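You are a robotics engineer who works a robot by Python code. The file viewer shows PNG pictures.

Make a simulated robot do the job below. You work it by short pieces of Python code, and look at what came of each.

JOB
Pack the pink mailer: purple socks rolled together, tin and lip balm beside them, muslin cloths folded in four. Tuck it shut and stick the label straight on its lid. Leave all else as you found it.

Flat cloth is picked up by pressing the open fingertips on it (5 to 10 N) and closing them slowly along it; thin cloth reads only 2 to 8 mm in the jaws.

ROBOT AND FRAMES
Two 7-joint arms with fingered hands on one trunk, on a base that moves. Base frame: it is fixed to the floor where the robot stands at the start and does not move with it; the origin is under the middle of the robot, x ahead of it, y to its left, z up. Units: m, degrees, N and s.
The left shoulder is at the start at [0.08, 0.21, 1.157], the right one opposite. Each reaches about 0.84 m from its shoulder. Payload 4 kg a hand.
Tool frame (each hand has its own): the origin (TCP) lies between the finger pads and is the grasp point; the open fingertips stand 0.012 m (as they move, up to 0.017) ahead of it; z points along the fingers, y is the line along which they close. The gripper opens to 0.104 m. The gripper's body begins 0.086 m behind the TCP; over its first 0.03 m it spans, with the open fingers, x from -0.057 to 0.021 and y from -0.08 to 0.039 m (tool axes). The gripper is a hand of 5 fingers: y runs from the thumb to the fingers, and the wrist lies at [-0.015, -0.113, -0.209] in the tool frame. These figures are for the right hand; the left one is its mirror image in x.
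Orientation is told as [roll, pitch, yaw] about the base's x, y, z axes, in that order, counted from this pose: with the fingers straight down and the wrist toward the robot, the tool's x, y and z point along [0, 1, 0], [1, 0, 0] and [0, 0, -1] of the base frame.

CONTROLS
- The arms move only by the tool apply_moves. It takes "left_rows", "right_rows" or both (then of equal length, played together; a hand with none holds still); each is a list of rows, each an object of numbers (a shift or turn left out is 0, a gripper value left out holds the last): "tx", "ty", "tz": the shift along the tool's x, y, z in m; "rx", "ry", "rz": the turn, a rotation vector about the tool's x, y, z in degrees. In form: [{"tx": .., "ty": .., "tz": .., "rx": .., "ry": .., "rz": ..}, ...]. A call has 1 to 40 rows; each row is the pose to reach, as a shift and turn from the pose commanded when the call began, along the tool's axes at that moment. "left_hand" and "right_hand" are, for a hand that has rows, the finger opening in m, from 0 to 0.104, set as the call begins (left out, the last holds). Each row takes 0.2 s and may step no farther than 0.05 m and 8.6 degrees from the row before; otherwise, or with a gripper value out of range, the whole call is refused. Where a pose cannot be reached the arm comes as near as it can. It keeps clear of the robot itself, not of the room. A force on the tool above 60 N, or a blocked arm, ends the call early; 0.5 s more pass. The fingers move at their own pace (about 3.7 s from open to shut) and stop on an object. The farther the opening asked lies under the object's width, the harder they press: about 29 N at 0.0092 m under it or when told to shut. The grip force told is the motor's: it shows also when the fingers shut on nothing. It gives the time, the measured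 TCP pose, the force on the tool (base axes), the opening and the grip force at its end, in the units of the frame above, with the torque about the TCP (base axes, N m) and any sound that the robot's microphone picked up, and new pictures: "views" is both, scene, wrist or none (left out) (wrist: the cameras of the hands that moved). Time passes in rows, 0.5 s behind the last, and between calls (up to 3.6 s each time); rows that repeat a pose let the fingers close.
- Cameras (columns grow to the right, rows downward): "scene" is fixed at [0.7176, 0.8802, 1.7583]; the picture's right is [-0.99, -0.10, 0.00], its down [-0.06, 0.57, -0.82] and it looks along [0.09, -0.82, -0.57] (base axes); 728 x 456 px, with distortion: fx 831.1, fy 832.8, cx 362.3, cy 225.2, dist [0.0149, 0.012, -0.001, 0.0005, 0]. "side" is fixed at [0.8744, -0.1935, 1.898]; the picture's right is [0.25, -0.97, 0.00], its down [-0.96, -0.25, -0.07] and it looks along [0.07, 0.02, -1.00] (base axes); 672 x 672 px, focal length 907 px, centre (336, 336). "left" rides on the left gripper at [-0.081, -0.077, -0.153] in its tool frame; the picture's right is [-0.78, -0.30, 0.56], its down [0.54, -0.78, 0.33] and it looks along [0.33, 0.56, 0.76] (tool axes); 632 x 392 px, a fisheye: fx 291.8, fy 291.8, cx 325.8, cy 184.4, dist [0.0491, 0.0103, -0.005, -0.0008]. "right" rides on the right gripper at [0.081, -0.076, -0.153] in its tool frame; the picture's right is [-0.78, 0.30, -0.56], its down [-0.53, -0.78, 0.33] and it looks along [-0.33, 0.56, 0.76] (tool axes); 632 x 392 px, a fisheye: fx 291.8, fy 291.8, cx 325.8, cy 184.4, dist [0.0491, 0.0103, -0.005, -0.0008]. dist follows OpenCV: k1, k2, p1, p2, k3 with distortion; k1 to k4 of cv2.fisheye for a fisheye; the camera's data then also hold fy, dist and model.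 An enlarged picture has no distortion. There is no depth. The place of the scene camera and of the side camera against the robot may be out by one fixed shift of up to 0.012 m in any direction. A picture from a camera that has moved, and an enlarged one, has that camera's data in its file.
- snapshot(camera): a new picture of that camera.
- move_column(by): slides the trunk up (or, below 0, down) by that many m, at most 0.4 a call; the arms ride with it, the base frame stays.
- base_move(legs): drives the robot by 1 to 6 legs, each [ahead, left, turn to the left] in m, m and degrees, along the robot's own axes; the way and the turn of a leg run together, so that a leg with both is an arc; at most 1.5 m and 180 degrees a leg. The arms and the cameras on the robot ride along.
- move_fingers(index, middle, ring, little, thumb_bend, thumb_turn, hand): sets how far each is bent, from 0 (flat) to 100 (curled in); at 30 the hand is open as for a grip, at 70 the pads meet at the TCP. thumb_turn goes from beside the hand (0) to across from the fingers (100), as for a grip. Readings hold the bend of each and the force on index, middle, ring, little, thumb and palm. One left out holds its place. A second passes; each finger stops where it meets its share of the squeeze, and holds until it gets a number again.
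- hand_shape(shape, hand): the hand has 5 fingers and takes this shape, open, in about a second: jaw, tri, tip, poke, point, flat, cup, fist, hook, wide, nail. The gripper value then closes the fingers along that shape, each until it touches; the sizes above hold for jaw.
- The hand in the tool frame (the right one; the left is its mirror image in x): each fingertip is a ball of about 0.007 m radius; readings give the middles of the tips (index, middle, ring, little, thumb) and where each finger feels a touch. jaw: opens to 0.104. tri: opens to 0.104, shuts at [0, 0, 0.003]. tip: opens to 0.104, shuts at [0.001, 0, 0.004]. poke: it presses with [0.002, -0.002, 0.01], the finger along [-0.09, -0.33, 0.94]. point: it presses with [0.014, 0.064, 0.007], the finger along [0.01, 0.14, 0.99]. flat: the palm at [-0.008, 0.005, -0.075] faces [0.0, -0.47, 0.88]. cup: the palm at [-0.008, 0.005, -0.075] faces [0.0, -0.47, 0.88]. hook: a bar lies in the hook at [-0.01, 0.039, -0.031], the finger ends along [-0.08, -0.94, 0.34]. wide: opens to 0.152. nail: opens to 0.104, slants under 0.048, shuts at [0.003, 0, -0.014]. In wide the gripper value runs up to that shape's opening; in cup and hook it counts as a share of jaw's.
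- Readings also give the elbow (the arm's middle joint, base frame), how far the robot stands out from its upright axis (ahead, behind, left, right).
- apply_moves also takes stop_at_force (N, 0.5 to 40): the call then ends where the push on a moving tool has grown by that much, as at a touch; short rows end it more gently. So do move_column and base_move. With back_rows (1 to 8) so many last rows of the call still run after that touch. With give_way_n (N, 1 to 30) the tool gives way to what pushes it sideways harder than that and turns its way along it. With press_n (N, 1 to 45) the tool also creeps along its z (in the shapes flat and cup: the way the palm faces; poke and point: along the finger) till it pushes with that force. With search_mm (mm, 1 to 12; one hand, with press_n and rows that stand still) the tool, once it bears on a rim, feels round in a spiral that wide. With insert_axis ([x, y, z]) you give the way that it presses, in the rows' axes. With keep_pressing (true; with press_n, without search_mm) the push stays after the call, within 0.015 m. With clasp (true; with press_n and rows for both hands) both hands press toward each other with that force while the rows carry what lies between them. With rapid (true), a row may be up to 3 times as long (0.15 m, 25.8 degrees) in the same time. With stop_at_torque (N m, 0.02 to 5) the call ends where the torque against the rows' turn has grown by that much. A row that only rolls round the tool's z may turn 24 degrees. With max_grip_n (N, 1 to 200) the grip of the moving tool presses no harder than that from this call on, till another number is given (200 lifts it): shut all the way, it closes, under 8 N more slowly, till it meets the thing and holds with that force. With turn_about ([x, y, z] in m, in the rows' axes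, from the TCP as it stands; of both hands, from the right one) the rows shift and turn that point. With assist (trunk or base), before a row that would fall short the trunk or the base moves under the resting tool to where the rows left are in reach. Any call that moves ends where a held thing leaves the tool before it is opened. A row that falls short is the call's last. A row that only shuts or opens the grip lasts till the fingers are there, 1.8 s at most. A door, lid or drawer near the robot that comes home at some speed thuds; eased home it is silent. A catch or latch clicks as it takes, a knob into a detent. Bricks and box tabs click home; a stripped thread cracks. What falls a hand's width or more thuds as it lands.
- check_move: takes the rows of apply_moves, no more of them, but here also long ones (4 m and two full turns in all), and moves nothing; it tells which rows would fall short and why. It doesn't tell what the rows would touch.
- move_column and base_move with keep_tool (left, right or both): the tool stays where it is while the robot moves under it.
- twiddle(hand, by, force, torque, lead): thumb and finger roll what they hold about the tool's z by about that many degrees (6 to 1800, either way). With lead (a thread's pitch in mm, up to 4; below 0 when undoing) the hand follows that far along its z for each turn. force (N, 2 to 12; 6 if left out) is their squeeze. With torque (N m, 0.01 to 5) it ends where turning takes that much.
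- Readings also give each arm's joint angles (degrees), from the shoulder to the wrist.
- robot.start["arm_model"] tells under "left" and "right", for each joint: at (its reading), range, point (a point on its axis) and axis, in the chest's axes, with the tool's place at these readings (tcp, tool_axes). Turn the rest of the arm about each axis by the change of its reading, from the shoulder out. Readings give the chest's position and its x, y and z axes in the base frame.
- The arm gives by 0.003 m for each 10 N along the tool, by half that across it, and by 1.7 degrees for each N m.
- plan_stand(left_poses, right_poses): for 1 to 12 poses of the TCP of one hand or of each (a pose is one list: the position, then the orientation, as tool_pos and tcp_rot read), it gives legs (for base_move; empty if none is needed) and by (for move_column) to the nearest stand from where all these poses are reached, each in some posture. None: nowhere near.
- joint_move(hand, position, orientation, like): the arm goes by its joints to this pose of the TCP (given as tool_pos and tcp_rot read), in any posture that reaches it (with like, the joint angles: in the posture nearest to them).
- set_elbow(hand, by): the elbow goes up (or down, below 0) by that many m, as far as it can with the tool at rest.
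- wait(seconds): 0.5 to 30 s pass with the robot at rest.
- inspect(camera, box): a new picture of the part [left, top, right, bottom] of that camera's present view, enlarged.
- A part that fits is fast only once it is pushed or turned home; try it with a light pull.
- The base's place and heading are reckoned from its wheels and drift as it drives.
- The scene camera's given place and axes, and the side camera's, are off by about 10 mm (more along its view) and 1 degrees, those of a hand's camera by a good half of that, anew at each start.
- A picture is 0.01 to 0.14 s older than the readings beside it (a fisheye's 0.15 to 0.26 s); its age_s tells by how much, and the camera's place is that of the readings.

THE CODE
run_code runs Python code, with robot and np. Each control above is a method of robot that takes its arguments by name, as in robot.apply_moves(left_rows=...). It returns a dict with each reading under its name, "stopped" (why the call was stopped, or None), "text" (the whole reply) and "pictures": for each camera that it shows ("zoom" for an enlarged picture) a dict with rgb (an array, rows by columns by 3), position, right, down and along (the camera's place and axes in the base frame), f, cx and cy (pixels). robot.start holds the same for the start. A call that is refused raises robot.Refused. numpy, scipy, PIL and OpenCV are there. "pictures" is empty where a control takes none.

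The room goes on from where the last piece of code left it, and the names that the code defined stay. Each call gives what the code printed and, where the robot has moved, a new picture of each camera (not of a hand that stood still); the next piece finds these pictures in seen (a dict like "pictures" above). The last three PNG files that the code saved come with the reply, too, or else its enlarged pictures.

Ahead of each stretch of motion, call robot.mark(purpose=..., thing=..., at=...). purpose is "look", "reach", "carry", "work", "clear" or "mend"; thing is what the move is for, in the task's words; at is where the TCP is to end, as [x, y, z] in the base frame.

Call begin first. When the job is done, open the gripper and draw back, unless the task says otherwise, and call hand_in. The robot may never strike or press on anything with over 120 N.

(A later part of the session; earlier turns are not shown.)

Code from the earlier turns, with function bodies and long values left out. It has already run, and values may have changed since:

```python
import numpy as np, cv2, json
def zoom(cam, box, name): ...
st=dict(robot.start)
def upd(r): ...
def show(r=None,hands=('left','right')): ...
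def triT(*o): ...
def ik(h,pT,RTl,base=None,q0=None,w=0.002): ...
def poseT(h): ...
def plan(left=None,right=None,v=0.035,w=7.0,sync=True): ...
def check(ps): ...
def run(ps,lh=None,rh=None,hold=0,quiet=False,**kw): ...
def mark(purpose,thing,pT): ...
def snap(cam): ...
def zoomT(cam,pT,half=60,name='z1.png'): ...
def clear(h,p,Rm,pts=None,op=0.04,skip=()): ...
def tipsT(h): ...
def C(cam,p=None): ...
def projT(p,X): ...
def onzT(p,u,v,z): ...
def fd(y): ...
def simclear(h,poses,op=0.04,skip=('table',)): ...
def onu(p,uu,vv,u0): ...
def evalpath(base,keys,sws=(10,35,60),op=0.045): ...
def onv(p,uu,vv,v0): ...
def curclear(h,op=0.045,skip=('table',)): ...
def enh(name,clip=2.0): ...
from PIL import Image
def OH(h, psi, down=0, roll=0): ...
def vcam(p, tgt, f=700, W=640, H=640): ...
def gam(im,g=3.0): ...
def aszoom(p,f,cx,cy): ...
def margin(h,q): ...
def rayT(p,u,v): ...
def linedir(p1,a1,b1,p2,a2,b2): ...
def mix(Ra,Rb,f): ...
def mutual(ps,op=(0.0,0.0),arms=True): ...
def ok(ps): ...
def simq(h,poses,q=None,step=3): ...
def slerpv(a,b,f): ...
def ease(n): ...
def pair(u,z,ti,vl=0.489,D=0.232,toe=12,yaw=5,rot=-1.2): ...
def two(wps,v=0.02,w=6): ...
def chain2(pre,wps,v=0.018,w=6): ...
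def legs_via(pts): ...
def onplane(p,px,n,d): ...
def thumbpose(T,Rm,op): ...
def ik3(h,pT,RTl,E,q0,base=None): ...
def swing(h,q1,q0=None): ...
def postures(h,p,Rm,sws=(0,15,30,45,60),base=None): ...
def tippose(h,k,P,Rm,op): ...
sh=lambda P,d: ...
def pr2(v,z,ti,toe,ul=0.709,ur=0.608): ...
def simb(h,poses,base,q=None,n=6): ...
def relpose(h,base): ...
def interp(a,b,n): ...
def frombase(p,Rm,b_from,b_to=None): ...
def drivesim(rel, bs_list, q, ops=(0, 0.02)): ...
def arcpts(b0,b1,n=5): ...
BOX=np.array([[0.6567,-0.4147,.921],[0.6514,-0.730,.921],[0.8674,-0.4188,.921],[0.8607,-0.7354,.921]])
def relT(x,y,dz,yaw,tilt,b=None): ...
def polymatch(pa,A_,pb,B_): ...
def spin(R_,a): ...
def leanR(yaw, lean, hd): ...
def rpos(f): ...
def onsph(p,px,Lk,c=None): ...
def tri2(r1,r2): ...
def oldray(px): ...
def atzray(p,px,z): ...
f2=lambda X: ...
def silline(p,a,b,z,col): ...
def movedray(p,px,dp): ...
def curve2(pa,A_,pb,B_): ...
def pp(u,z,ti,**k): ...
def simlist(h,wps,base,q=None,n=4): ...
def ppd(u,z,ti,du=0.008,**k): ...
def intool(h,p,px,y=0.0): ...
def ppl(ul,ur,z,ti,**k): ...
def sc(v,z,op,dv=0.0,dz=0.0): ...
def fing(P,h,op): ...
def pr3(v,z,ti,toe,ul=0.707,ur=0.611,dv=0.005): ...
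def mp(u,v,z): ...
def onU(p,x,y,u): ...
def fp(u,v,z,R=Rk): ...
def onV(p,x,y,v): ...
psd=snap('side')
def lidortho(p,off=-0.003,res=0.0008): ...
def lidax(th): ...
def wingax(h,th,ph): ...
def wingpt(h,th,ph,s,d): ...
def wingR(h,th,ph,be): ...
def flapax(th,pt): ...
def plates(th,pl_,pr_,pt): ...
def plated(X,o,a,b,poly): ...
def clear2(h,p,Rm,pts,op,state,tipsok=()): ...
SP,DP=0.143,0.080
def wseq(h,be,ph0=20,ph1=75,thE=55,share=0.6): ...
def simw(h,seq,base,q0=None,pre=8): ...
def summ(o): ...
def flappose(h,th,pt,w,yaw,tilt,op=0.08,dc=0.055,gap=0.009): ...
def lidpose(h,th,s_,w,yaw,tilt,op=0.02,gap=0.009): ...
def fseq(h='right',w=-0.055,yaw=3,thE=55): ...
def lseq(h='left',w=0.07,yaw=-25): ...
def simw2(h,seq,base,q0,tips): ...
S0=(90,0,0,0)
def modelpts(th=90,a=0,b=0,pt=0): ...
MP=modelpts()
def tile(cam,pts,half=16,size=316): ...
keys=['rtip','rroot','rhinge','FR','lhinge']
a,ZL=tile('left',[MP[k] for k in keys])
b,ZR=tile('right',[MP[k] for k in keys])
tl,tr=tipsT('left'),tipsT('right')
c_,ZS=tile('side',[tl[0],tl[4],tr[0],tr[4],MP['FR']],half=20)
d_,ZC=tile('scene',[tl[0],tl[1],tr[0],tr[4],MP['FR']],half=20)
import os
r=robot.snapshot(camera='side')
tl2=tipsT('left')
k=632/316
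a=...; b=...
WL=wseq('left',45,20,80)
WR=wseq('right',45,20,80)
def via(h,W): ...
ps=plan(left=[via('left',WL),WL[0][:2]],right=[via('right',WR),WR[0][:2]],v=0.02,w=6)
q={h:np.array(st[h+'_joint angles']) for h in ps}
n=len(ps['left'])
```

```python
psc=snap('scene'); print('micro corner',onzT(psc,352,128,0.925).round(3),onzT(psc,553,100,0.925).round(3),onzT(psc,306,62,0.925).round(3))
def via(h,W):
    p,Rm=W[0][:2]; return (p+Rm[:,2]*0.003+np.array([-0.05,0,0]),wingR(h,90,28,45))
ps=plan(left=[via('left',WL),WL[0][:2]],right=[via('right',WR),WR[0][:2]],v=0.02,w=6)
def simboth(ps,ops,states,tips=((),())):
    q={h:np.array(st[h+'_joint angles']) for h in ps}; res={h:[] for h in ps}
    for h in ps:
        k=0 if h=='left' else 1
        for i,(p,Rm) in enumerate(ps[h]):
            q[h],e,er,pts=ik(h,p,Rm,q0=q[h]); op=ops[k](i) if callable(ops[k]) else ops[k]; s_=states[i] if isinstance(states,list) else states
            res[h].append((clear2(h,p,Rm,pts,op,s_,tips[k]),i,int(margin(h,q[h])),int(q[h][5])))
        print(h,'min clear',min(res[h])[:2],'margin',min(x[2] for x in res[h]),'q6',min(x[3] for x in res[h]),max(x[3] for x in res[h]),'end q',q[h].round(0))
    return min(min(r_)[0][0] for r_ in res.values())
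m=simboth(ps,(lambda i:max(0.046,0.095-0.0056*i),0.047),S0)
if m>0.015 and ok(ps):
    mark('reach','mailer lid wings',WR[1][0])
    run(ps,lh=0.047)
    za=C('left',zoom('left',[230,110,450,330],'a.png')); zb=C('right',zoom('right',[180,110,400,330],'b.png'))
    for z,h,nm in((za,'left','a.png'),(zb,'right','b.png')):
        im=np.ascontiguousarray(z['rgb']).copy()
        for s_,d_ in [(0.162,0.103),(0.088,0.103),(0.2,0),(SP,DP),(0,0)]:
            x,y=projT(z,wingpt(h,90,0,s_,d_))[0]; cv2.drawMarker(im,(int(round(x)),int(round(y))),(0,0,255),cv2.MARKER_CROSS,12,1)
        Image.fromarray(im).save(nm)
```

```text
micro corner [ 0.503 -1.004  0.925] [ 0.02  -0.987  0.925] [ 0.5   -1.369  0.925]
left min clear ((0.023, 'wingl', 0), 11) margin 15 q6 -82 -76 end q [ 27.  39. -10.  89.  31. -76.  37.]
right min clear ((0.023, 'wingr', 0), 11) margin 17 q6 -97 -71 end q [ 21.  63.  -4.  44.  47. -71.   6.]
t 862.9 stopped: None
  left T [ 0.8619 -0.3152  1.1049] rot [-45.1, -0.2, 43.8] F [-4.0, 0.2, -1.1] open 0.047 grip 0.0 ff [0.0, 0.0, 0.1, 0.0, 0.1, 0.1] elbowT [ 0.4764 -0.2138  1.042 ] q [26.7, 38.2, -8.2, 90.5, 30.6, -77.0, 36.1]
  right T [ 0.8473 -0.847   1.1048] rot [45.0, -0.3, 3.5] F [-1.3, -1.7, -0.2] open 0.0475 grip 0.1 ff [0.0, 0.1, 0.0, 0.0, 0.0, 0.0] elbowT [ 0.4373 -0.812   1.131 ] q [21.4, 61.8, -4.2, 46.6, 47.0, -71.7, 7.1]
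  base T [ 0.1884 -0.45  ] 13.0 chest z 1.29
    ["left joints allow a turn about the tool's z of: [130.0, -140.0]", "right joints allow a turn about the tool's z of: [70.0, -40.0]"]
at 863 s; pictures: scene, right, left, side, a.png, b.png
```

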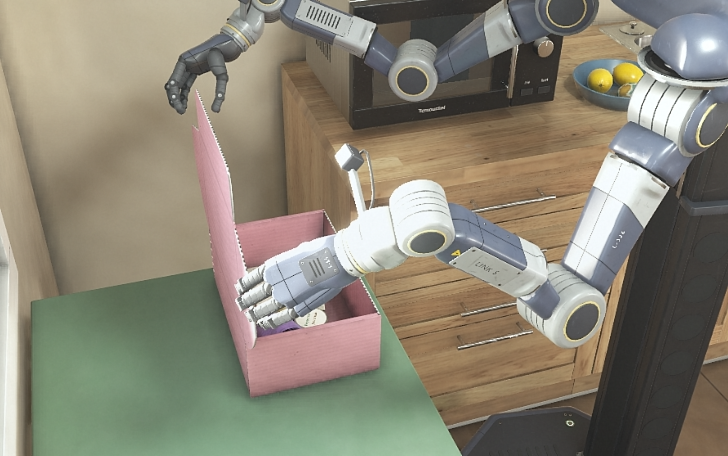

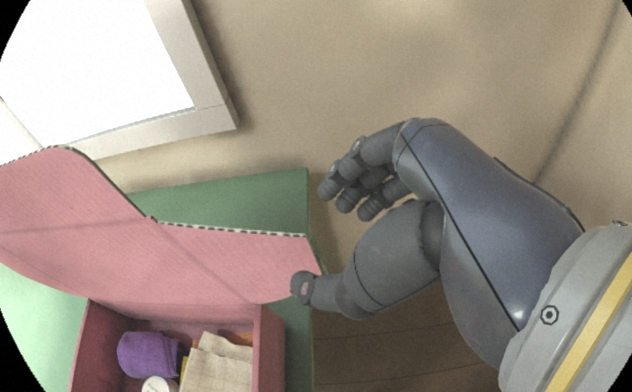

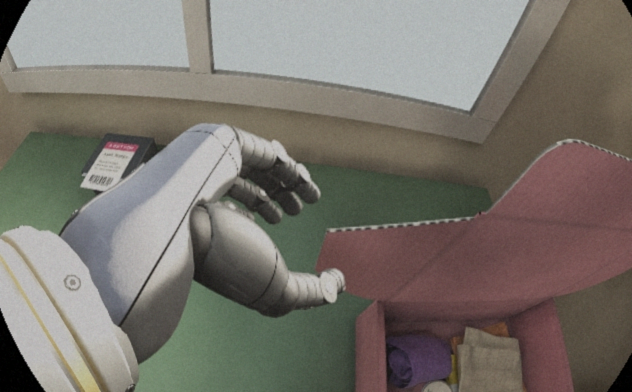

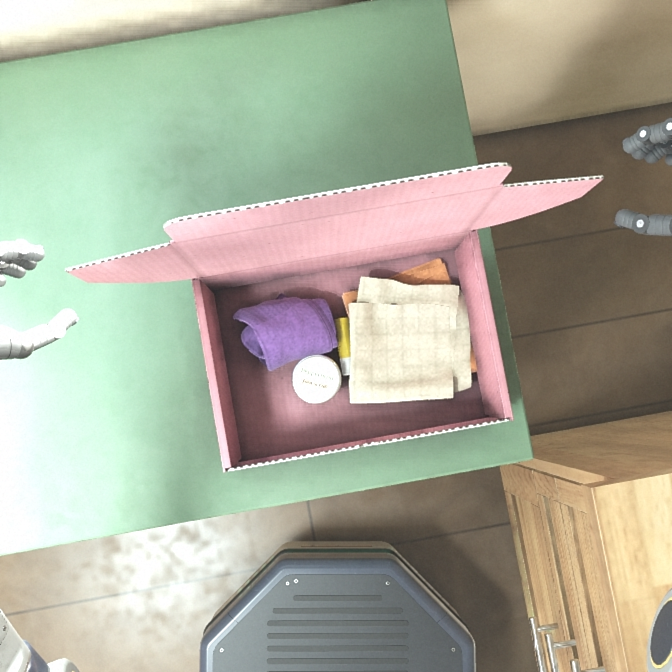

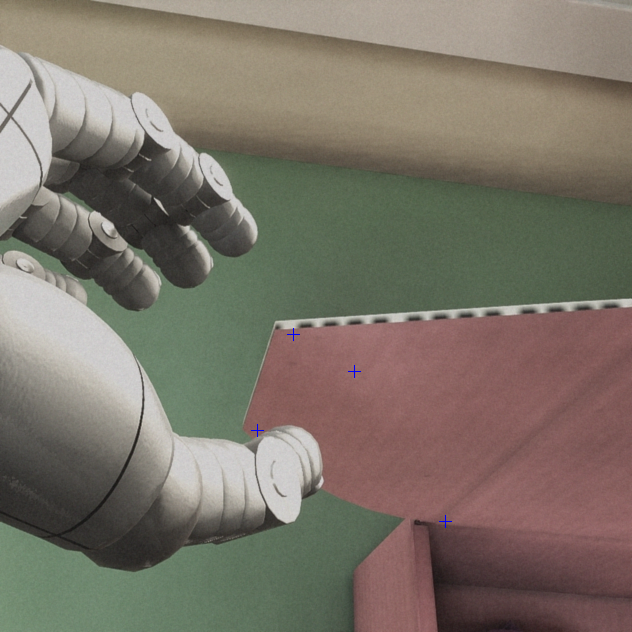

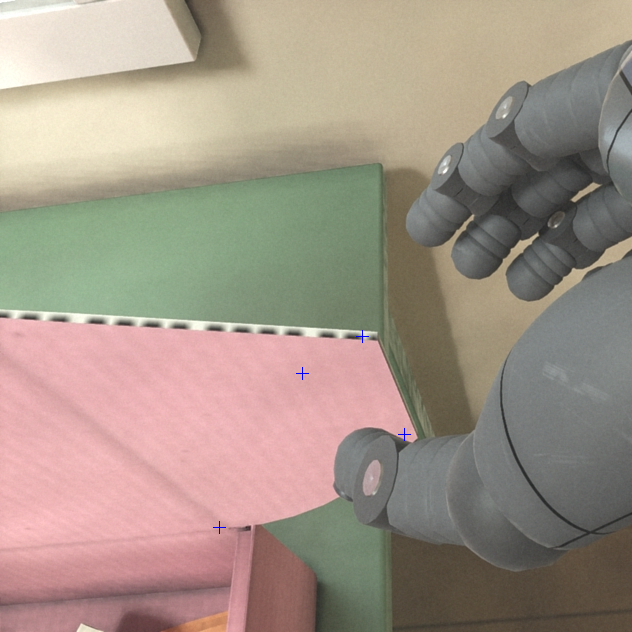

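```python
MB=dict(c=np.array([0.870,-0.5815,0.919]),yaw=-1.85); SP,DP=0.143,0.083
WL=wseq('left',45,20,80); WR=wseq('right',45,20,80)
ps=plan(left=[WL[1][:2]],right=[WR[1][:2]],v=0.014,w=6); print(len(ps['left']))
if ok(ps):
    run(ps,lh=0.0,rh=0.0,hold=8,max_grip_n=5)
    za=C('left',zoom('left',[230,110,450,330],'a.png')); zb=C('right',zoom('right',[180,110,400,330],'b.png'))
    print(tipsT('left').round(4),tipsT('right').round(4))
```

```text
6
t 866.6 stopped: None
  left T [ 0.8771 -0.3523  1.0615] rot [-44.9, 0.1, 43.0] F [-4.2, 1.5, -0.1] open 0.0011 grip 3.8 ff [1.6, 2.0, 3.9, 0.1, 3.6, 0.0] elbowT [ 0.4673 -0.2284  1.034 ] q [22.2, 35.4, -9.9, 85.1, 27.8, -68.2, 36.5]
  right T [ 0.8621 -0.8108  1.0621] rot [44.9, -0.2, 3.6] F [-1.1, -1.0, 0.6] open 0.0003 grip 4.8 ff [0.9, 2.6, 1.3, 0.0, 5.2, 0.0] elbowT [ 0.4359 -0.7915  1.112 ] q [17.4, 57.5, -4.6, 46.0, 46.0, -65.5, 6.7]
  base T [ 0.1884 -0.45  ] 13.0 chest z 1.29
    ["left joints allow a turn about the tool's z of: [120.0, -130.0]", "right joints allow a turn about the tool's z of: [70.0, -40.0]"]
[[ 0.8833 -0.3566  1.0637]
 [ 0.8833 -0.3452  1.0505]
 [ 0.8759 -0.3325  1.0427]
 [ 0.8685 -0.3138  1.0396]
 [ 0.8691 -0.3571  1.0591]] [[ 0.8691 -0.8065  1.0639]
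 [ 0.8683 -0.8179  1.0519]
 [ 0.8659 -0.833   1.0436]
 [ 0.8521 -0.849   1.0402]
 [ 0.8542 -0.8057  1.06  ]]
at 867 s; pictures: scene, right, left, side, a.png, b.png
```

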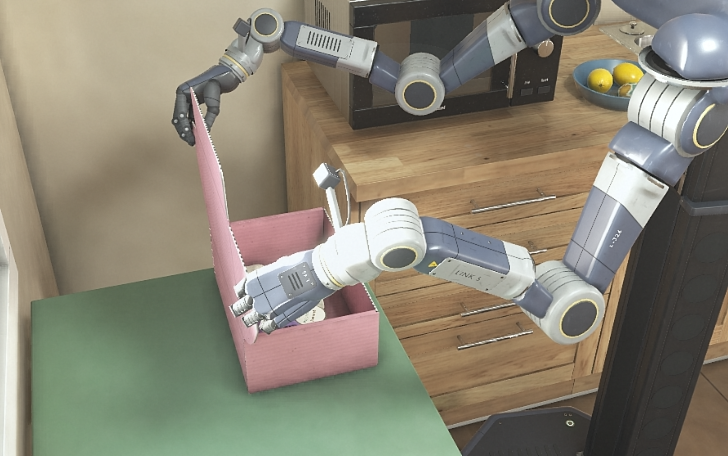

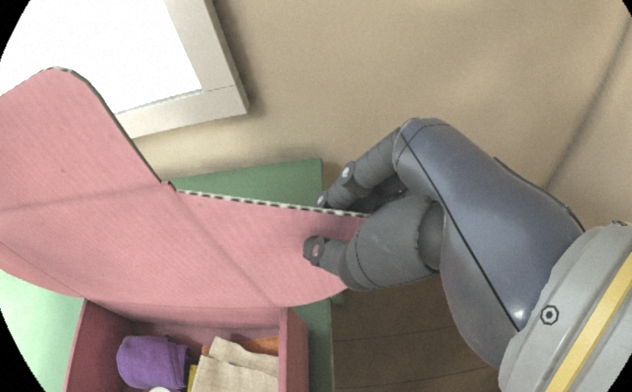

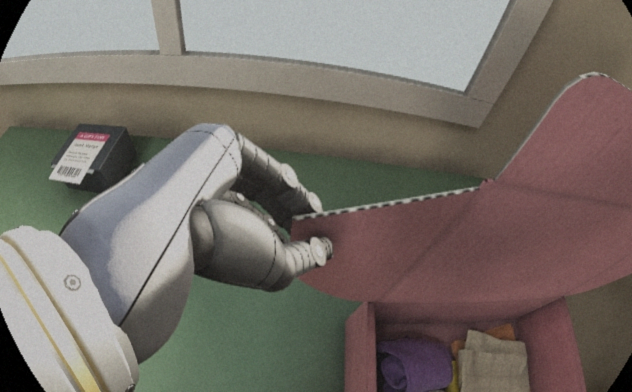

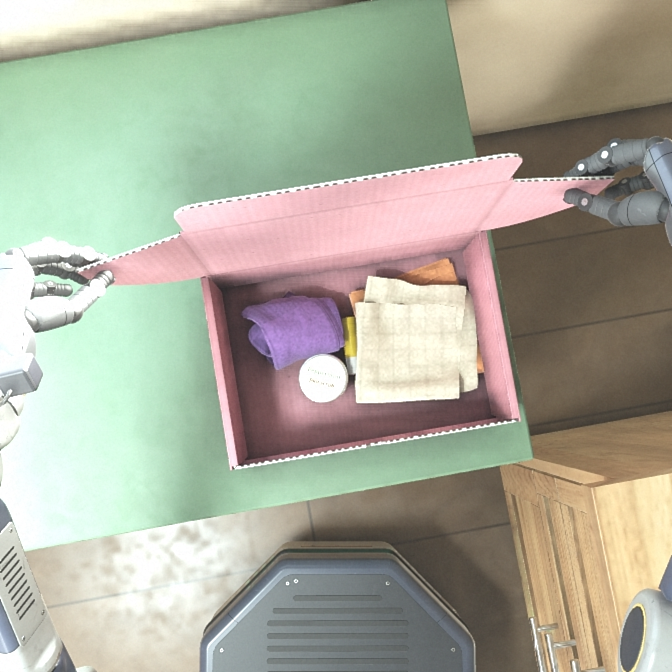

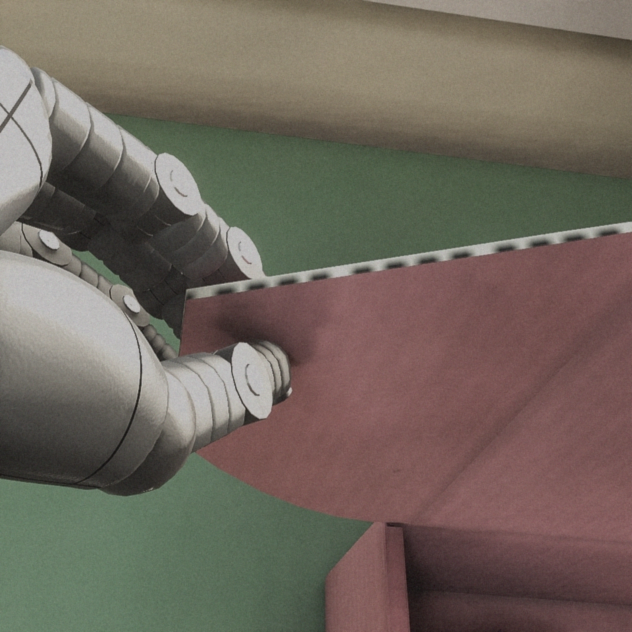

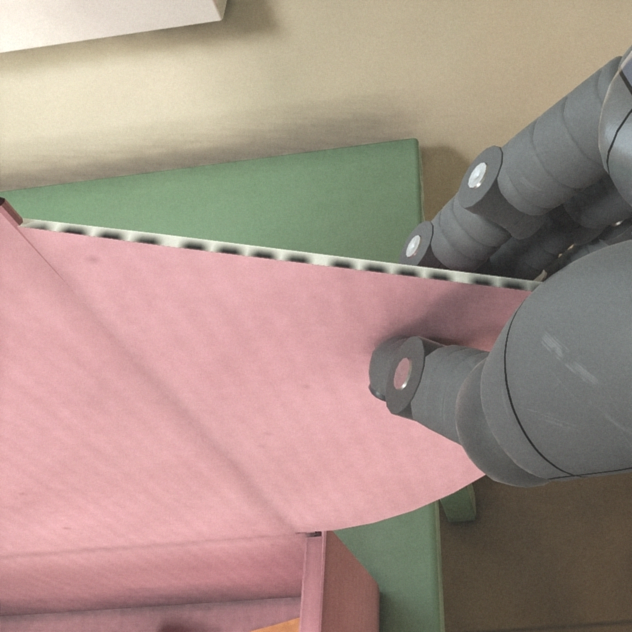

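```python
psd0=psd  # earlier side picture, mailer unmoved
psd1=snap('side')
def shift(p0,p1,px,h=16,s=22):
    a=cv2.cvtColor(p0['rgb'],cv2.COLOR_RGB2LAB)[...,1].astype(np.float32); b=cv2.cvtColor(p1['rgb'],cv2.COLOR_RGB2LAB)[...,1].astype(np.float32)
    x,y=int(round(px[0])),int(round(px[1])); t=a[y-h:y+h,x-h:x+h]; w=b[y-h-s:y+h+s,x-h-s:x+h+s]
    m=cv2.matchTemplate(w,t,cv2.TM_CCOEFF_NORMED); j,i=np.unravel_index(m.argmax(),m.shape)
    dx=(m[j,i+1]-m[j,i-1])/(2*(2*m[j,i]-m[j,i+1]-m[j,i-1])); dy=(m[j+1,i]-m[j-1,i])/(2*(2*m[j,i]-m[j+1,i]-m[j-1,i]))
    return np.array([i-s+dx,j-s+dy]),m.max()
for k in range(4):
    px=projT(psd1,BOX[k])[0]; d,sc_=shift(psd0,psd1,px,h=12); print(k,px.round(1),d.round(2),round(float(sc_),2),(onzT(psd1,*(px+d),0.921)-BOX[k]).round(4))
zs1=C('side',zoom('side',[450,130,640,320],'b.png')); zs2=C('side',zoom('side',[50,170,240,360],'c.png'))
```

```text
0 [223.4 471.6] [7.2  5.57] 0.78 [-0.0073 -0.0065  0.    ]
1 [512.7 420.2] [-14.6  -14.25] 0.4 [0.018  0.0123 0.    ]
2 [191.9 278.9] [ 8.97 -0.9 ] 0.99 [-0.0009 -0.0097  0.    ]
3 [478.5 230.3] [8.46 1.06] 0.94 [-0.0029 -0.0088  0.    ]
at 867 s; pictures: b.png, c.png
```

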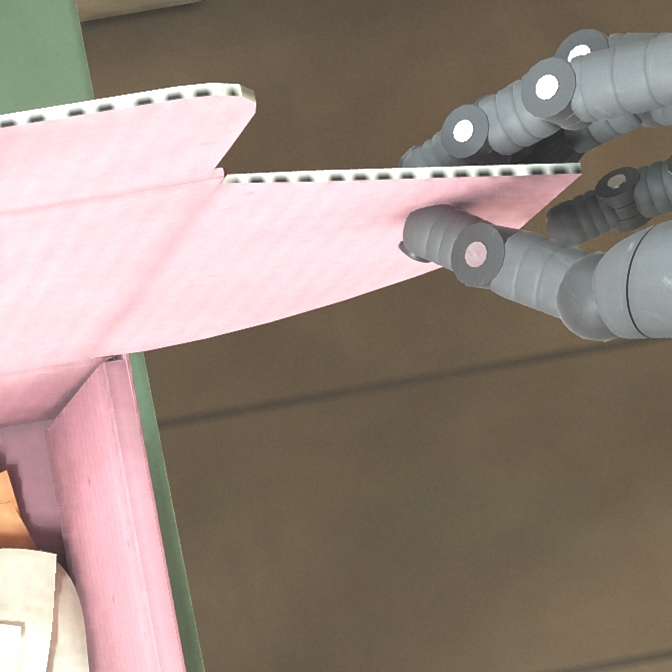

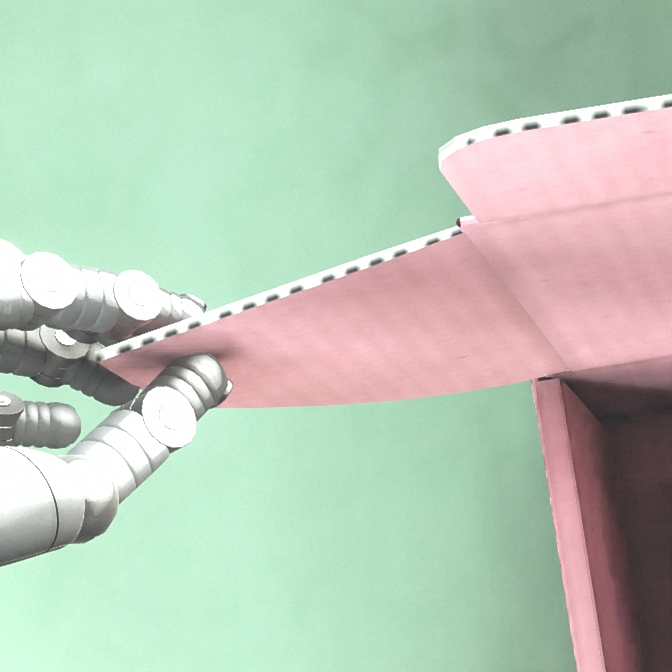

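```python
MB=dict(c=np.array([0.868,-0.5905,0.919]),yaw=-2.2)
PIN={'left':(0.1425,0.092),'right':(0.143,0.0745)}
def wpose(h,th,ph,phh,thh=None,be=45): return wingpt(h,th,ph,*PIN[h]),wingR(h,th if thh is None else thh,phh,be)
for h in PIN: print(h,(wpose(h,91,3,20)[0]-poseT(h)[0]).round(4))
n=9; F=ease(n); print(np.round(F,2))
sts=[(91-1*f,3+52*f,3+52*f,0) for f in F]
ps={h:[wpose(h,s_[0],s_[1],20+33*f,90) for s_,f in zip(sts,F)] for h in PIN}
m=simboth(ps,(0.003,0.003),sts,(('wingl',),('wingr',)))
if ok(ps):
    mark('work','mailer lid wings',wpose('right',55,96,80)[0])
    run(ps)
```

```text
left [-0.0023 -0.0004  0.0001]
right [-0.004   0.0001 -0.0001]
[0.06 0.19 0.31 0.44 0.56 0.69 0.81 0.94 1.  ]
left min clear ((0.013, 'wingl', 9), 6) margin 36 q6 -78 -67 end q [  3.  21. -16. 106. -22. -79.  87.]
right min clear ((0.008, 'wingr', 9), 8) margin 48 q6 -65 -64 end q [  8.  33.  -6.  88.   5. -65.  58.]
t 869.0 stopped: None
  left T [ 0.7995 -0.388   1.0628] rot [-45.1, -0.1, 76.4] F [-4.0, 3.3, 0.0] open 0.0001 grip 4.7 ff [4.2, 1.7, 0.3, 0.0, 4.0, 0.0] elbowT [ 0.4021 -0.2684  1.003 ] q [3.1, 21.1, -15.6, 107.1, -22.5, -78.8, 87.3]
  right T [ 0.7985 -0.7792  1.0632] rot [45.0, 0.2, -30.7] F [1.3, -3.0, 2.0] open 0.0027 grip 5.1 ff [3.4, 2.6, 0.0, 0.0, 3.4, 0.0] elbowT [ 0.3601 -0.7293  1.028 ] q [10.0, 33.1, -9.3, 89.0, 4.7, -66.1, 60.5]
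  base T [ 0.1884 -0.45  ] 13.0 chest z 1.2899
   off target right 0.003 0.7
    ["left joints allow a turn about the tool's z of: [290.0, -60.0]", "right joints allow a turn about the tool's z of: [150.0, -190.0]"]
at 869 s; pictures: scene, right, left, side
```

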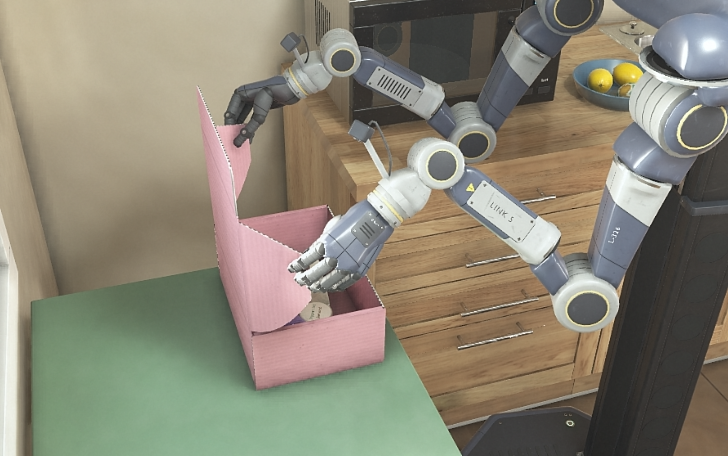

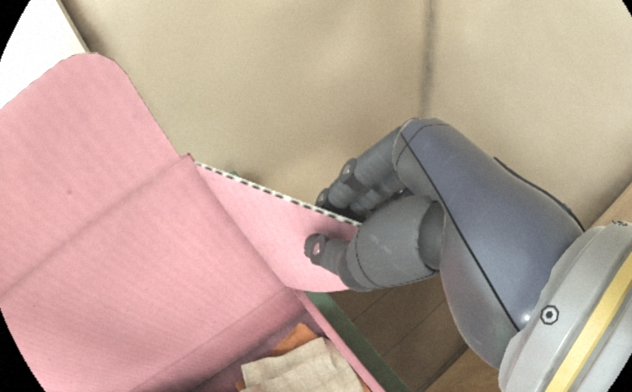

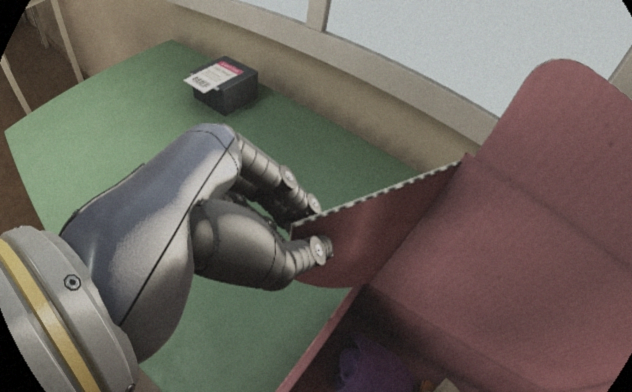

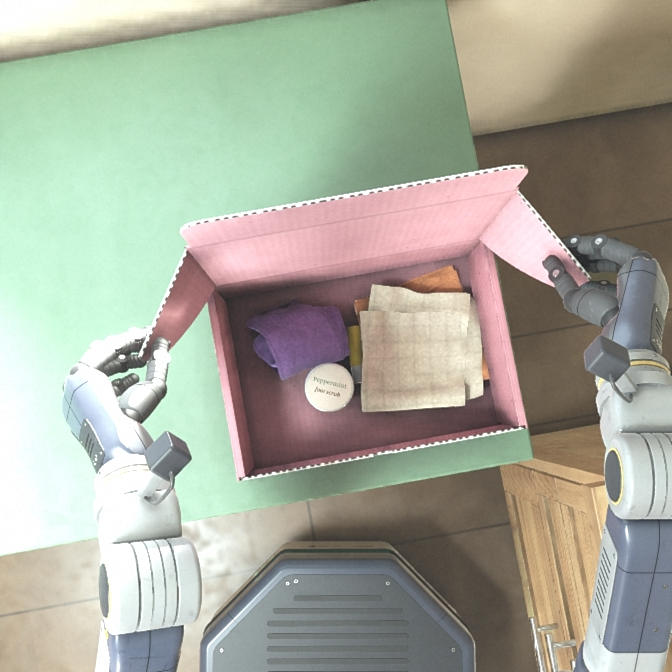

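```python
zs1=C('side',zoom('side',[440,150,620,330],'a.png')); zs2=C('side',zoom('side',[110,210,290,390],'b.png')); zs3=C('side',zoom('side',[220,290,560,630],'c.png'))
```

```text
at 869 s; pictures: a.png, b.png, c.png
```

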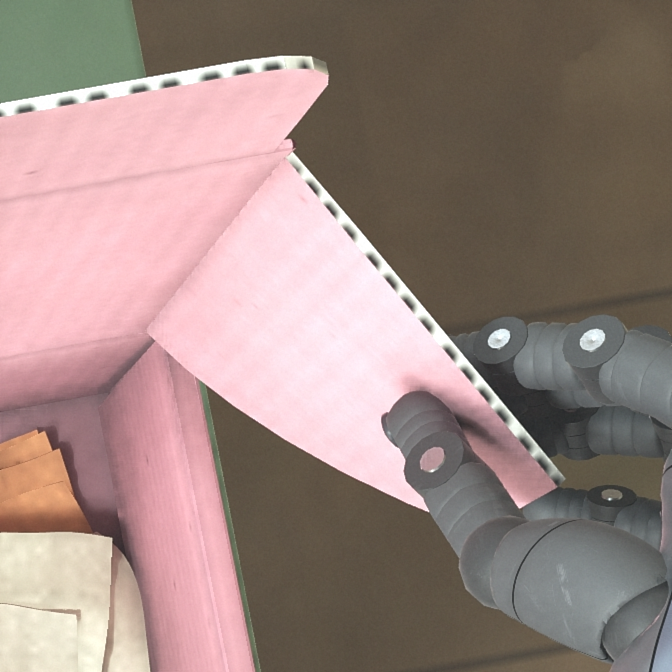

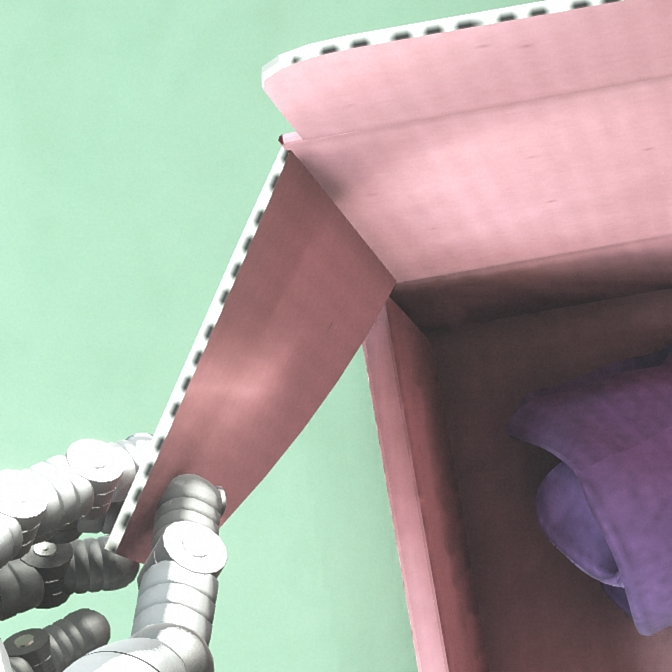

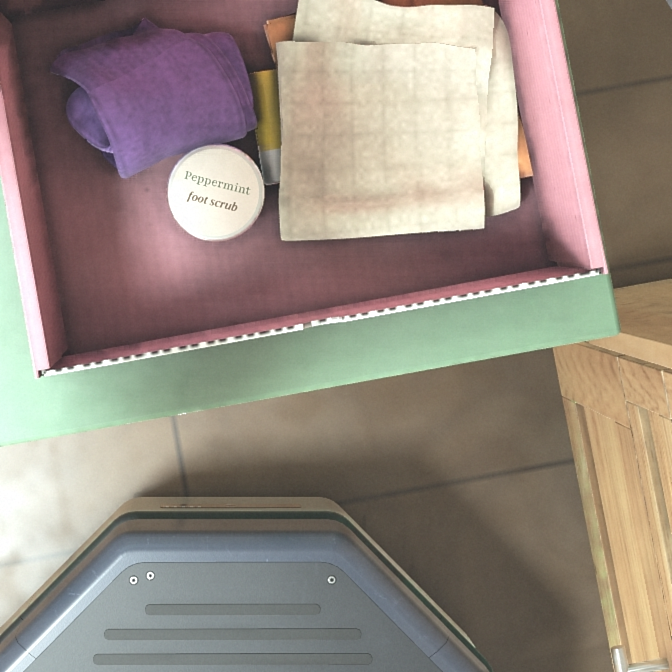

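```python
obs={'hR':onzT(zs1,148,329,0.921),'hL':onzT(zs2,396,284,0.921),'rootR':onzT(zs1,290,156,1.121),'rootL':onzT(zs2,287,149,1.121),'tipR':onzT(zs1,562,483,1.082),'tipL':onzT(zs2,111,549,1.082),'FL':onzT(zs3,36,377,0.921),'FR':onzT(zs3,607,274,0.921)}
for k,v_ in obs.items(): print(k,v_.round(4))
hc=(obs['hR']+obs['hL'])/2; fc=(obs['FL']+obs['FR'])/2; print('hinge c',hc.round(4),'front c',fc.round(4),'was',BOX[:2].mean(0).round(4),BOX[2:].mean(0).round(4))
d=obs['FL']-obs['FR']; print('yaw',np.degrees(np.arctan2(-d[0],d[1])))
for s_ in 'LR':
    d=obs['tip'+s_]-obs['root'+s_]; print(s_,'wing angle',np.degrees(np.arctan2(-d[0],abs(d[1]))).round(1),np.linalg.norm(d[:2]).round(4))
print('table corner',onzT(zs3,619,331,0.80).round(4))
for nm,z,px,h in(('R',zs1,(420,422),'right'),('L',zs2,(192,507),'left')):
    t=tipsT(h)[4]; print(nm,'thumb seen - read',(onzT(z,*px,t[2])-t).round(4),t.round(4),tipsT(h)[:2].round(4).tolist())
```

```text
hR [ 0.852  -0.7349  0.921 ]
hL [ 0.8547 -0.4431  0.921 ]
rootR [ 0.8561 -0.7361  1.121 ]
rootL [ 0.8602 -0.444   1.121 ]
tipR [ 0.7719 -0.7945  1.082 ]
tipL [ 0.78   -0.3801  1.082 ]
FL [ 0.6442 -0.4284  0.921 ]
FR [ 0.6396 -0.7433  0.921 ]
hinge c [ 0.8534 -0.589   0.921 ] front c [ 0.6419 -0.5859  0.921 ] was [ 0.654  -0.5724  0.921 ] [ 0.864  -0.5771  0.921 ]
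yaw -0.844308855264987
L wing angle 51.5 0.1026
R wing angle 55.3 0.1025
table corner [ 0.596  -0.7684  0.8   ]
R thumb seen - read [-0.      0.0033  0.    ] [ 0.7953 -0.7724  1.0617] [[0.807, -0.7811, 1.0648], [0.7973, -0.7878, 1.053]]
L thumb seen - read [-0.0078 -0.0001  0.    ] [ 0.7962 -0.3973  1.0608] [[0.8081, -0.3885, 1.0639], [0.7994, -0.38, 1.0525]]
at 869 s; pictures: none, as the robot has not moved
```

```python
PIN={'left':(0.1435,0.0885),'right':(0.144,0.071)}
c0=np.array([0.8595,-0.5905,0.919]); c1=np.array([0.865,-0.5865,0.918]); MB=dict(c=c0.copy(),yaw=-1.9)
for h,ph in(('left',52.5),('right',54.5)): print(h,(wpose(h,91.3,ph,53,90)[0]-poseT(h)[0]).round(4))
n=9; F=ease(n); ps={'left':[],'right':[]}; sts=[]
for f in F:
    MB['c']=c0+(c1-c0)*f; a=52.5+47.5*f; b=54.5+45.5*f; th=91.3-0.8*f; sts.append((th,a,b,0))
    ps['left'].append(wpose('left',th,a,53+29*f,90)); ps['right'].append(wpose('right',th,b,53+29*f,90))
m=simboth(ps,(0.003,0.003),sts,(('wingl',),('wingr',))); print(min(mutual(ps,(0.003,0.003))))
if ok(ps):
    run(ps)
    zs1=C('side',zoom('side',[380,150,580,350],'a.png')); zs2=C('side',zoom('side',[140,200,340,400],'b.png'))
```

```text
left [-0.0003 -0.0005  0.0013]
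right [0.0003 0.0034 0.0011]
left min clear ((0.008, 'wingl', 9), 8) margin 9 q6 -105 -80 end q [ -18.   36.  -20.   85.  -46. -105.  124.]
right min clear ((0.001, 'wingr', 9), 7) margin 32 q6 -82 -66 end q [ -9.  35. -14.  87. -33. -82. 104.]
(-0.03, 44, 44)
t 871.2 stopped: None
  left T [ 0.783  -0.4539  1.0628] rot [-44.9, -0.2, 105.0] F [-5.1, 1.8, -0.2] open 0.0 grip 5.3 ff [6.8, 0.0, 0.0, 0.0, 4.8, 0.0] elbowT [ 0.4587 -0.3315  1.037 ] q [-16.6, 36.2, -21.6, 85.9, -45.0, -106.1, 124.1]
  right T [ 0.7919 -0.7187  1.0633] rot [45.1, 0.2, -58.6] F [2.8, -3.6, 3.5] open 0.0013 grip 4.7 ff [7.3, 0.2, 0.0, 0.0, 4.4, 0.1] elbowT [ 0.3782 -0.6815  1.032 ] q [-9.7, 34.4, -13.3, 87.2, -33.5, -82.2, 103.6]
  base T [ 0.1884 -0.45  ] 12.9 chest z 1.2905
    ["left joints allow a turn about the tool's z of: [360.0, -130.0]", "right joints allow a turn about the tool's z of: [150.0, -310.0]"]
at 871 s; pictures: scene, right, left, side, a.png, b.png
```

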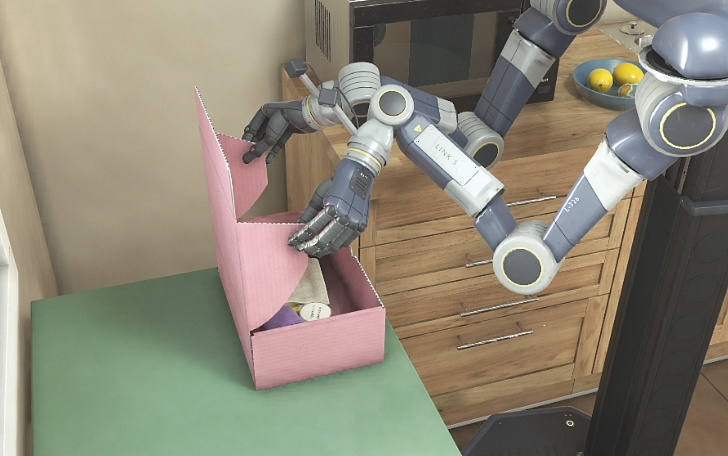

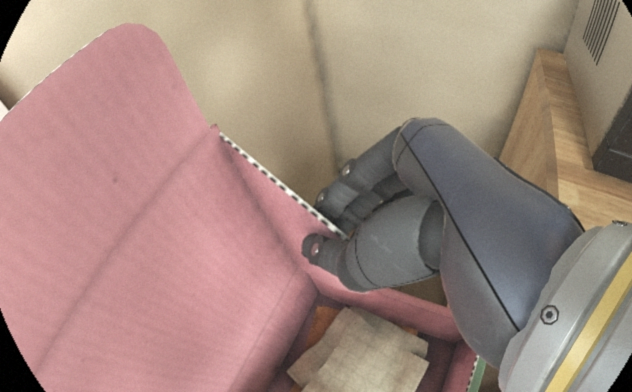

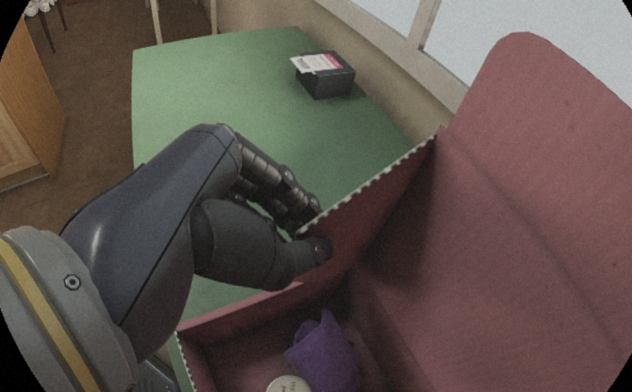

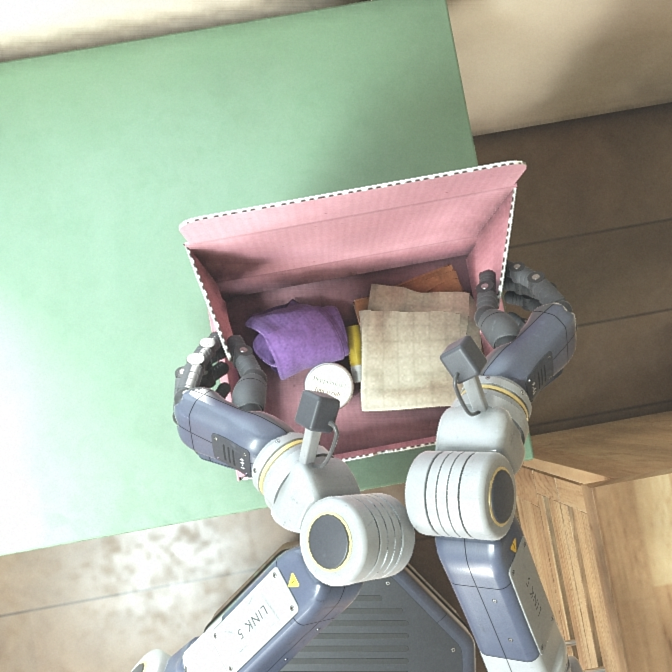

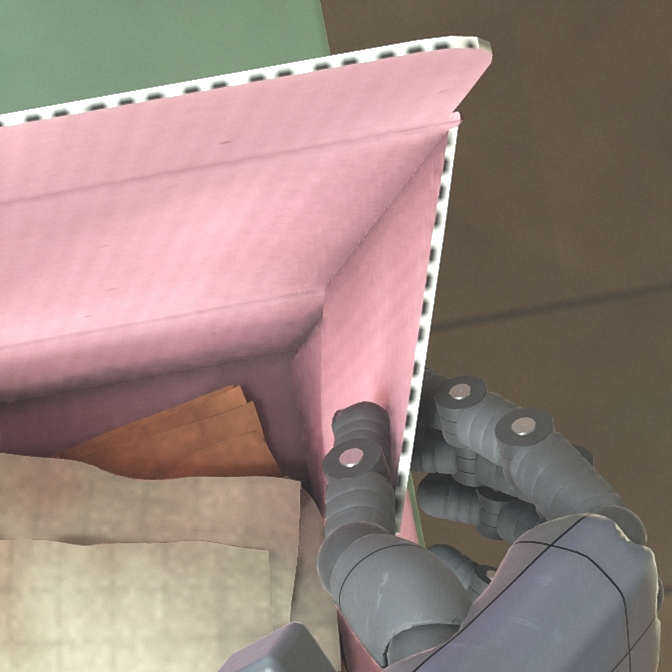

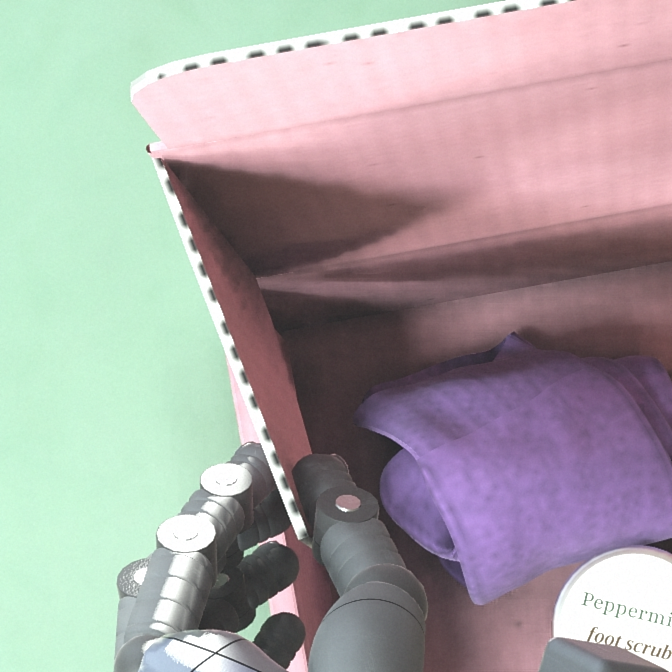

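```python
obs={'hR':onzT(zs1,325,290,0.921),'hL':onzT(zs2,257,277,0.921),'rootR':onzT(zs1,452,128,1.121),'rootL':onzT(zs2,158,157,1.121),'tipR':onzT(zs1,398,535,1.082),'tipL':onzT(zs2,303,541,1.082)}
for k,v_ in obs.items(): print(k,v_.round(4))
for s_,sg in (('L',1),('R',-1)):
    d=obs['tip'+s_]-obs['root'+s_]; print(s_,'wing angle',(np.degrees(np.arctan2(-d[0],sg*d[1]))+sg*0.7).round(1),np.linalg.norm(d[:2]).round(4))
for h in PIN:
    q,e,er,pts=ik(h,*poseT(h)); print(h,'wrist',pts[5].round(3),pts[6].round(3))
```

```text
hR [ 0.8546 -0.7322  0.921 ]
hL [ 0.8585 -0.4443  0.921 ]
rootR [ 0.8598 -0.734   1.121 ]
rootL [ 0.863  -0.4446  1.121 ]
tipR [ 0.7611 -0.7066  1.082 ]
tipL [ 0.7611 -0.4594  1.082 ]
L wing angle 98.9 0.103
R wing angle 104.8 0.1025
left wrist [ 0.607 -0.538  1.2  ] [ 0.653 -0.503  1.161]
right wrist [ 0.622 -0.624  1.201] [ 0.666 -0.661  1.161]
at 871 s; pictures: none, as the robot has not moved
```

```python
MB=dict(c=np.array([0.862,-0.590,0.919]),yaw=-1.9)
def pinof(h,th):
    o,es,ed,eo=wingax(h,th,0); d=poseT(h)[0]-o; a,b=d@ed,-d@eo; return float(d@es),float(np.hypot(a,b)),float(np.degrees(np.arctan2(b,a)))
P0={h:pinof(h,91.3) for h in PIN}; print(P0)
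PIN={h:P0[h][:2] for h in PIN}
n=10; F=ease(n); ps={'left':[],'right':[]}; sts=[]; c0=MB['c'].copy()
for f in F:
    g=min(1,f*2.5); th=91.3-33.3*f; MB['c']=c0+np.array([0,0,-0.001*g])
    a=P0['left'][2]+(95-P0['left'][2])*f; b=P0['right'][2]+(96-P0['right'][2])*min(1,f*1.3); sts.append((th,a,b,0))
    ps['left'].append(wpose('left',th,a,82-8*g,th-1.3)); ps['right'].append(wpose('right',th,b,82-6*g,th-1.3))
m=simboth(ps,(0.003,0.003),sts,(('wingl',),('wingr',))); mu=mutual(ps,(0.003,0.003)); print(mu)
for h in ps: print(h,ps[h][-1][0].round(3),clear(h,*ps[h][-1],None,0.003,('table',)))
print(check(ps))
```

```text
{'left': (0.14186868229051425, 0.08764984949327022, 98.27593106535203), 'right': (0.1427710194518694, 0.07064207078755012, 102.32734808969478)}
left min clear ((0.007, 'wingl', 9), 1) margin 6 q6 -104 -80 end q [-13.   4. -32.  85. -83. -80. 165.]
right min clear ((-0.002, 'wingr', 9), 3) margin 15 q6 -79 -34 end q [ -4.  -1. -13.  92. -79. -34. 157.]
[(-0.024, 44, 44), (-0.01, 44, 44), (0.003, 44, 44), (0.017, 44, 44), (0.02, 44, 44), (0.022, 44, 44), (0.023, 44, 44), (0.024, 44, 44), (0.025, 44, 44), (0.025, 44, 44)]
left [ 0.717 -0.447  0.992] (0.027, 'wallL', 3)
right [ 0.722 -0.724  1.002] (0.036, 'wallR', 3)
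every row is in reach
left fingertips at the last pose, as now bent (base frame): [[0.853, -0.118, 0.996], [0.85, -0.117, 0.98], [0.842, -0.116, 0.965], [0.827, -0.119, 0.953], [0.854, -0.132, 0.99]]
right fingertips at the last pose, as now bent (base frame): [[0.978, -0.372, 1.007], [0.974, -0.375, 0.99], [0.972, -0.384, 0.975], [0.958, -0.389, 0.962], [0.967, -0.36, 1.001]]
at 871 s; pictures: scene, side
```

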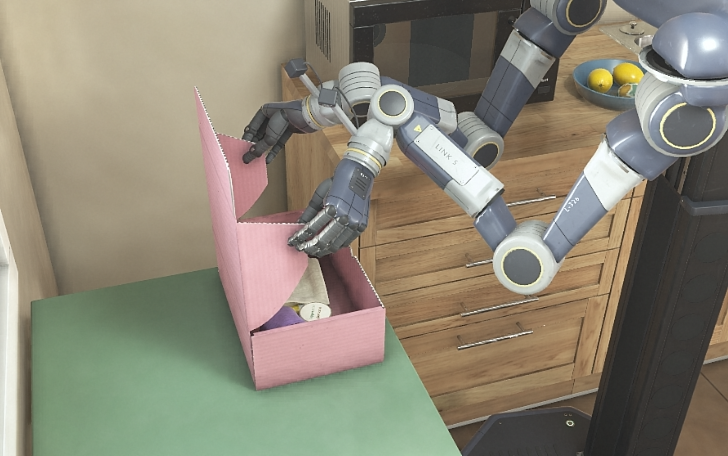

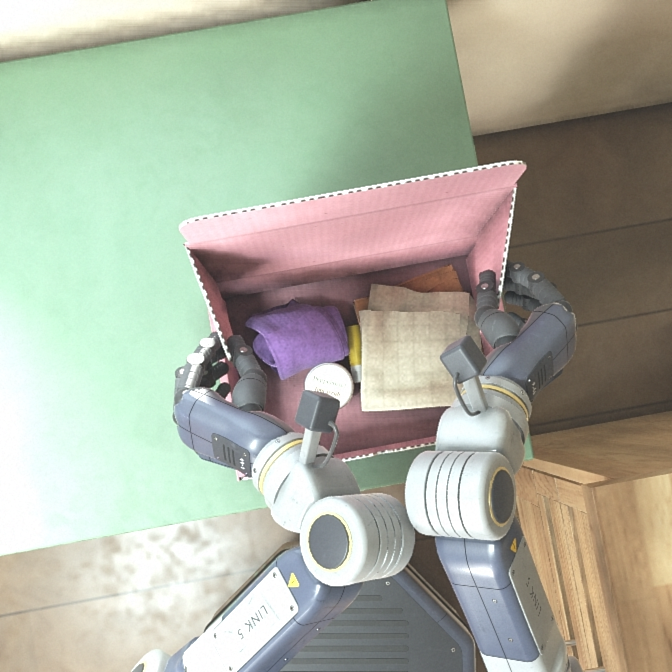

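```python
ps={'left':[],'right':[]}; sts=[]
for f in F:
    g=min(1,f*2.5); th=91.3-34.3*f; MB['c']=c0+np.array([0,0,-0.001*g]); thh=90-0.8*34.3*f
    a=P0['left'][2]+(95-P0['left'][2])*f; b=P0['right'][2]+(96-P0['right'][2])*min(1,f*1.3); sts.append((th,a,b,0))
    ps['left'].append(wpose('left',th,a,82-8*g,thh)); ps['right'].append(wpose('right',th,b,82-6*g,thh))
m=simboth(ps,(0.003,0.003),sts,(('wingl',),('wingr',))); mu=mutual(ps,(0.003,0.003)); print(mu[-1])
if ok(ps) and mu[-1][0]>0.01:
    mark('work','mailer lid',ps['left'][-1][0])
    run(ps)
    zs1=zoomT('scene',(0.78,-0.55,0.98),110,'a.png')
    za=C('left',zoom('left',[250,150,490,390],'b.png')); zb=C('right',zoom('right',[150,150,390,390],'c.png'))
```

```text
left min clear ((0.006, 'wingl', 9), 3) margin 10 q6 -104 -81 end q [-13.   5. -32.  89. -77. -81. 158.]
right min clear ((-0.001, 'wingr', 9), 1) margin 31 q6 -79 -37 end q [ -4.  -0. -14.  96. -65. -37. 141.]
(0.025, 44, 44)
t 873.7 stopped: None
  left T [ 0.7154 -0.447   0.9893] rot [-71.7, -7.2, 99.1] F [-6.1, 3.3, 1.5] open 0.0007 grip 5.4 ff [7.2, 0.1, 0.0, 0.0, 4.9, 0.0] elbowT [ 0.3239 -0.2538  0.99  ] q [-13.2, 4.7, -31.6, 89.1, -76.9, -81.2, 158.3]
  right T [ 0.7197 -0.7236  0.9997] rot [71.4, -6.3, -54.3] F [1.7, -0.8, 3.5] open 0.0 grip 5.2 ff [6.2, 0.2, 0.0, 0.0, 3.8, 0.1] elbowT [ 0.202  -0.6729  0.991 ] q [-3.8, -0.6, -13.8, 96.1, -64.8, -38.1, 139.8]
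  base T [ 0.1884 -0.45  ] 13.0 chest z 1.2905
    ["left joints allow a turn about the tool's z of: [90.0, -30.0]", "right joints allow a turn about the tool's z of: [230.0, -20.0]"]
at 874 s; pictures: scene, right, left, side, a.png, b.png, c.png
```

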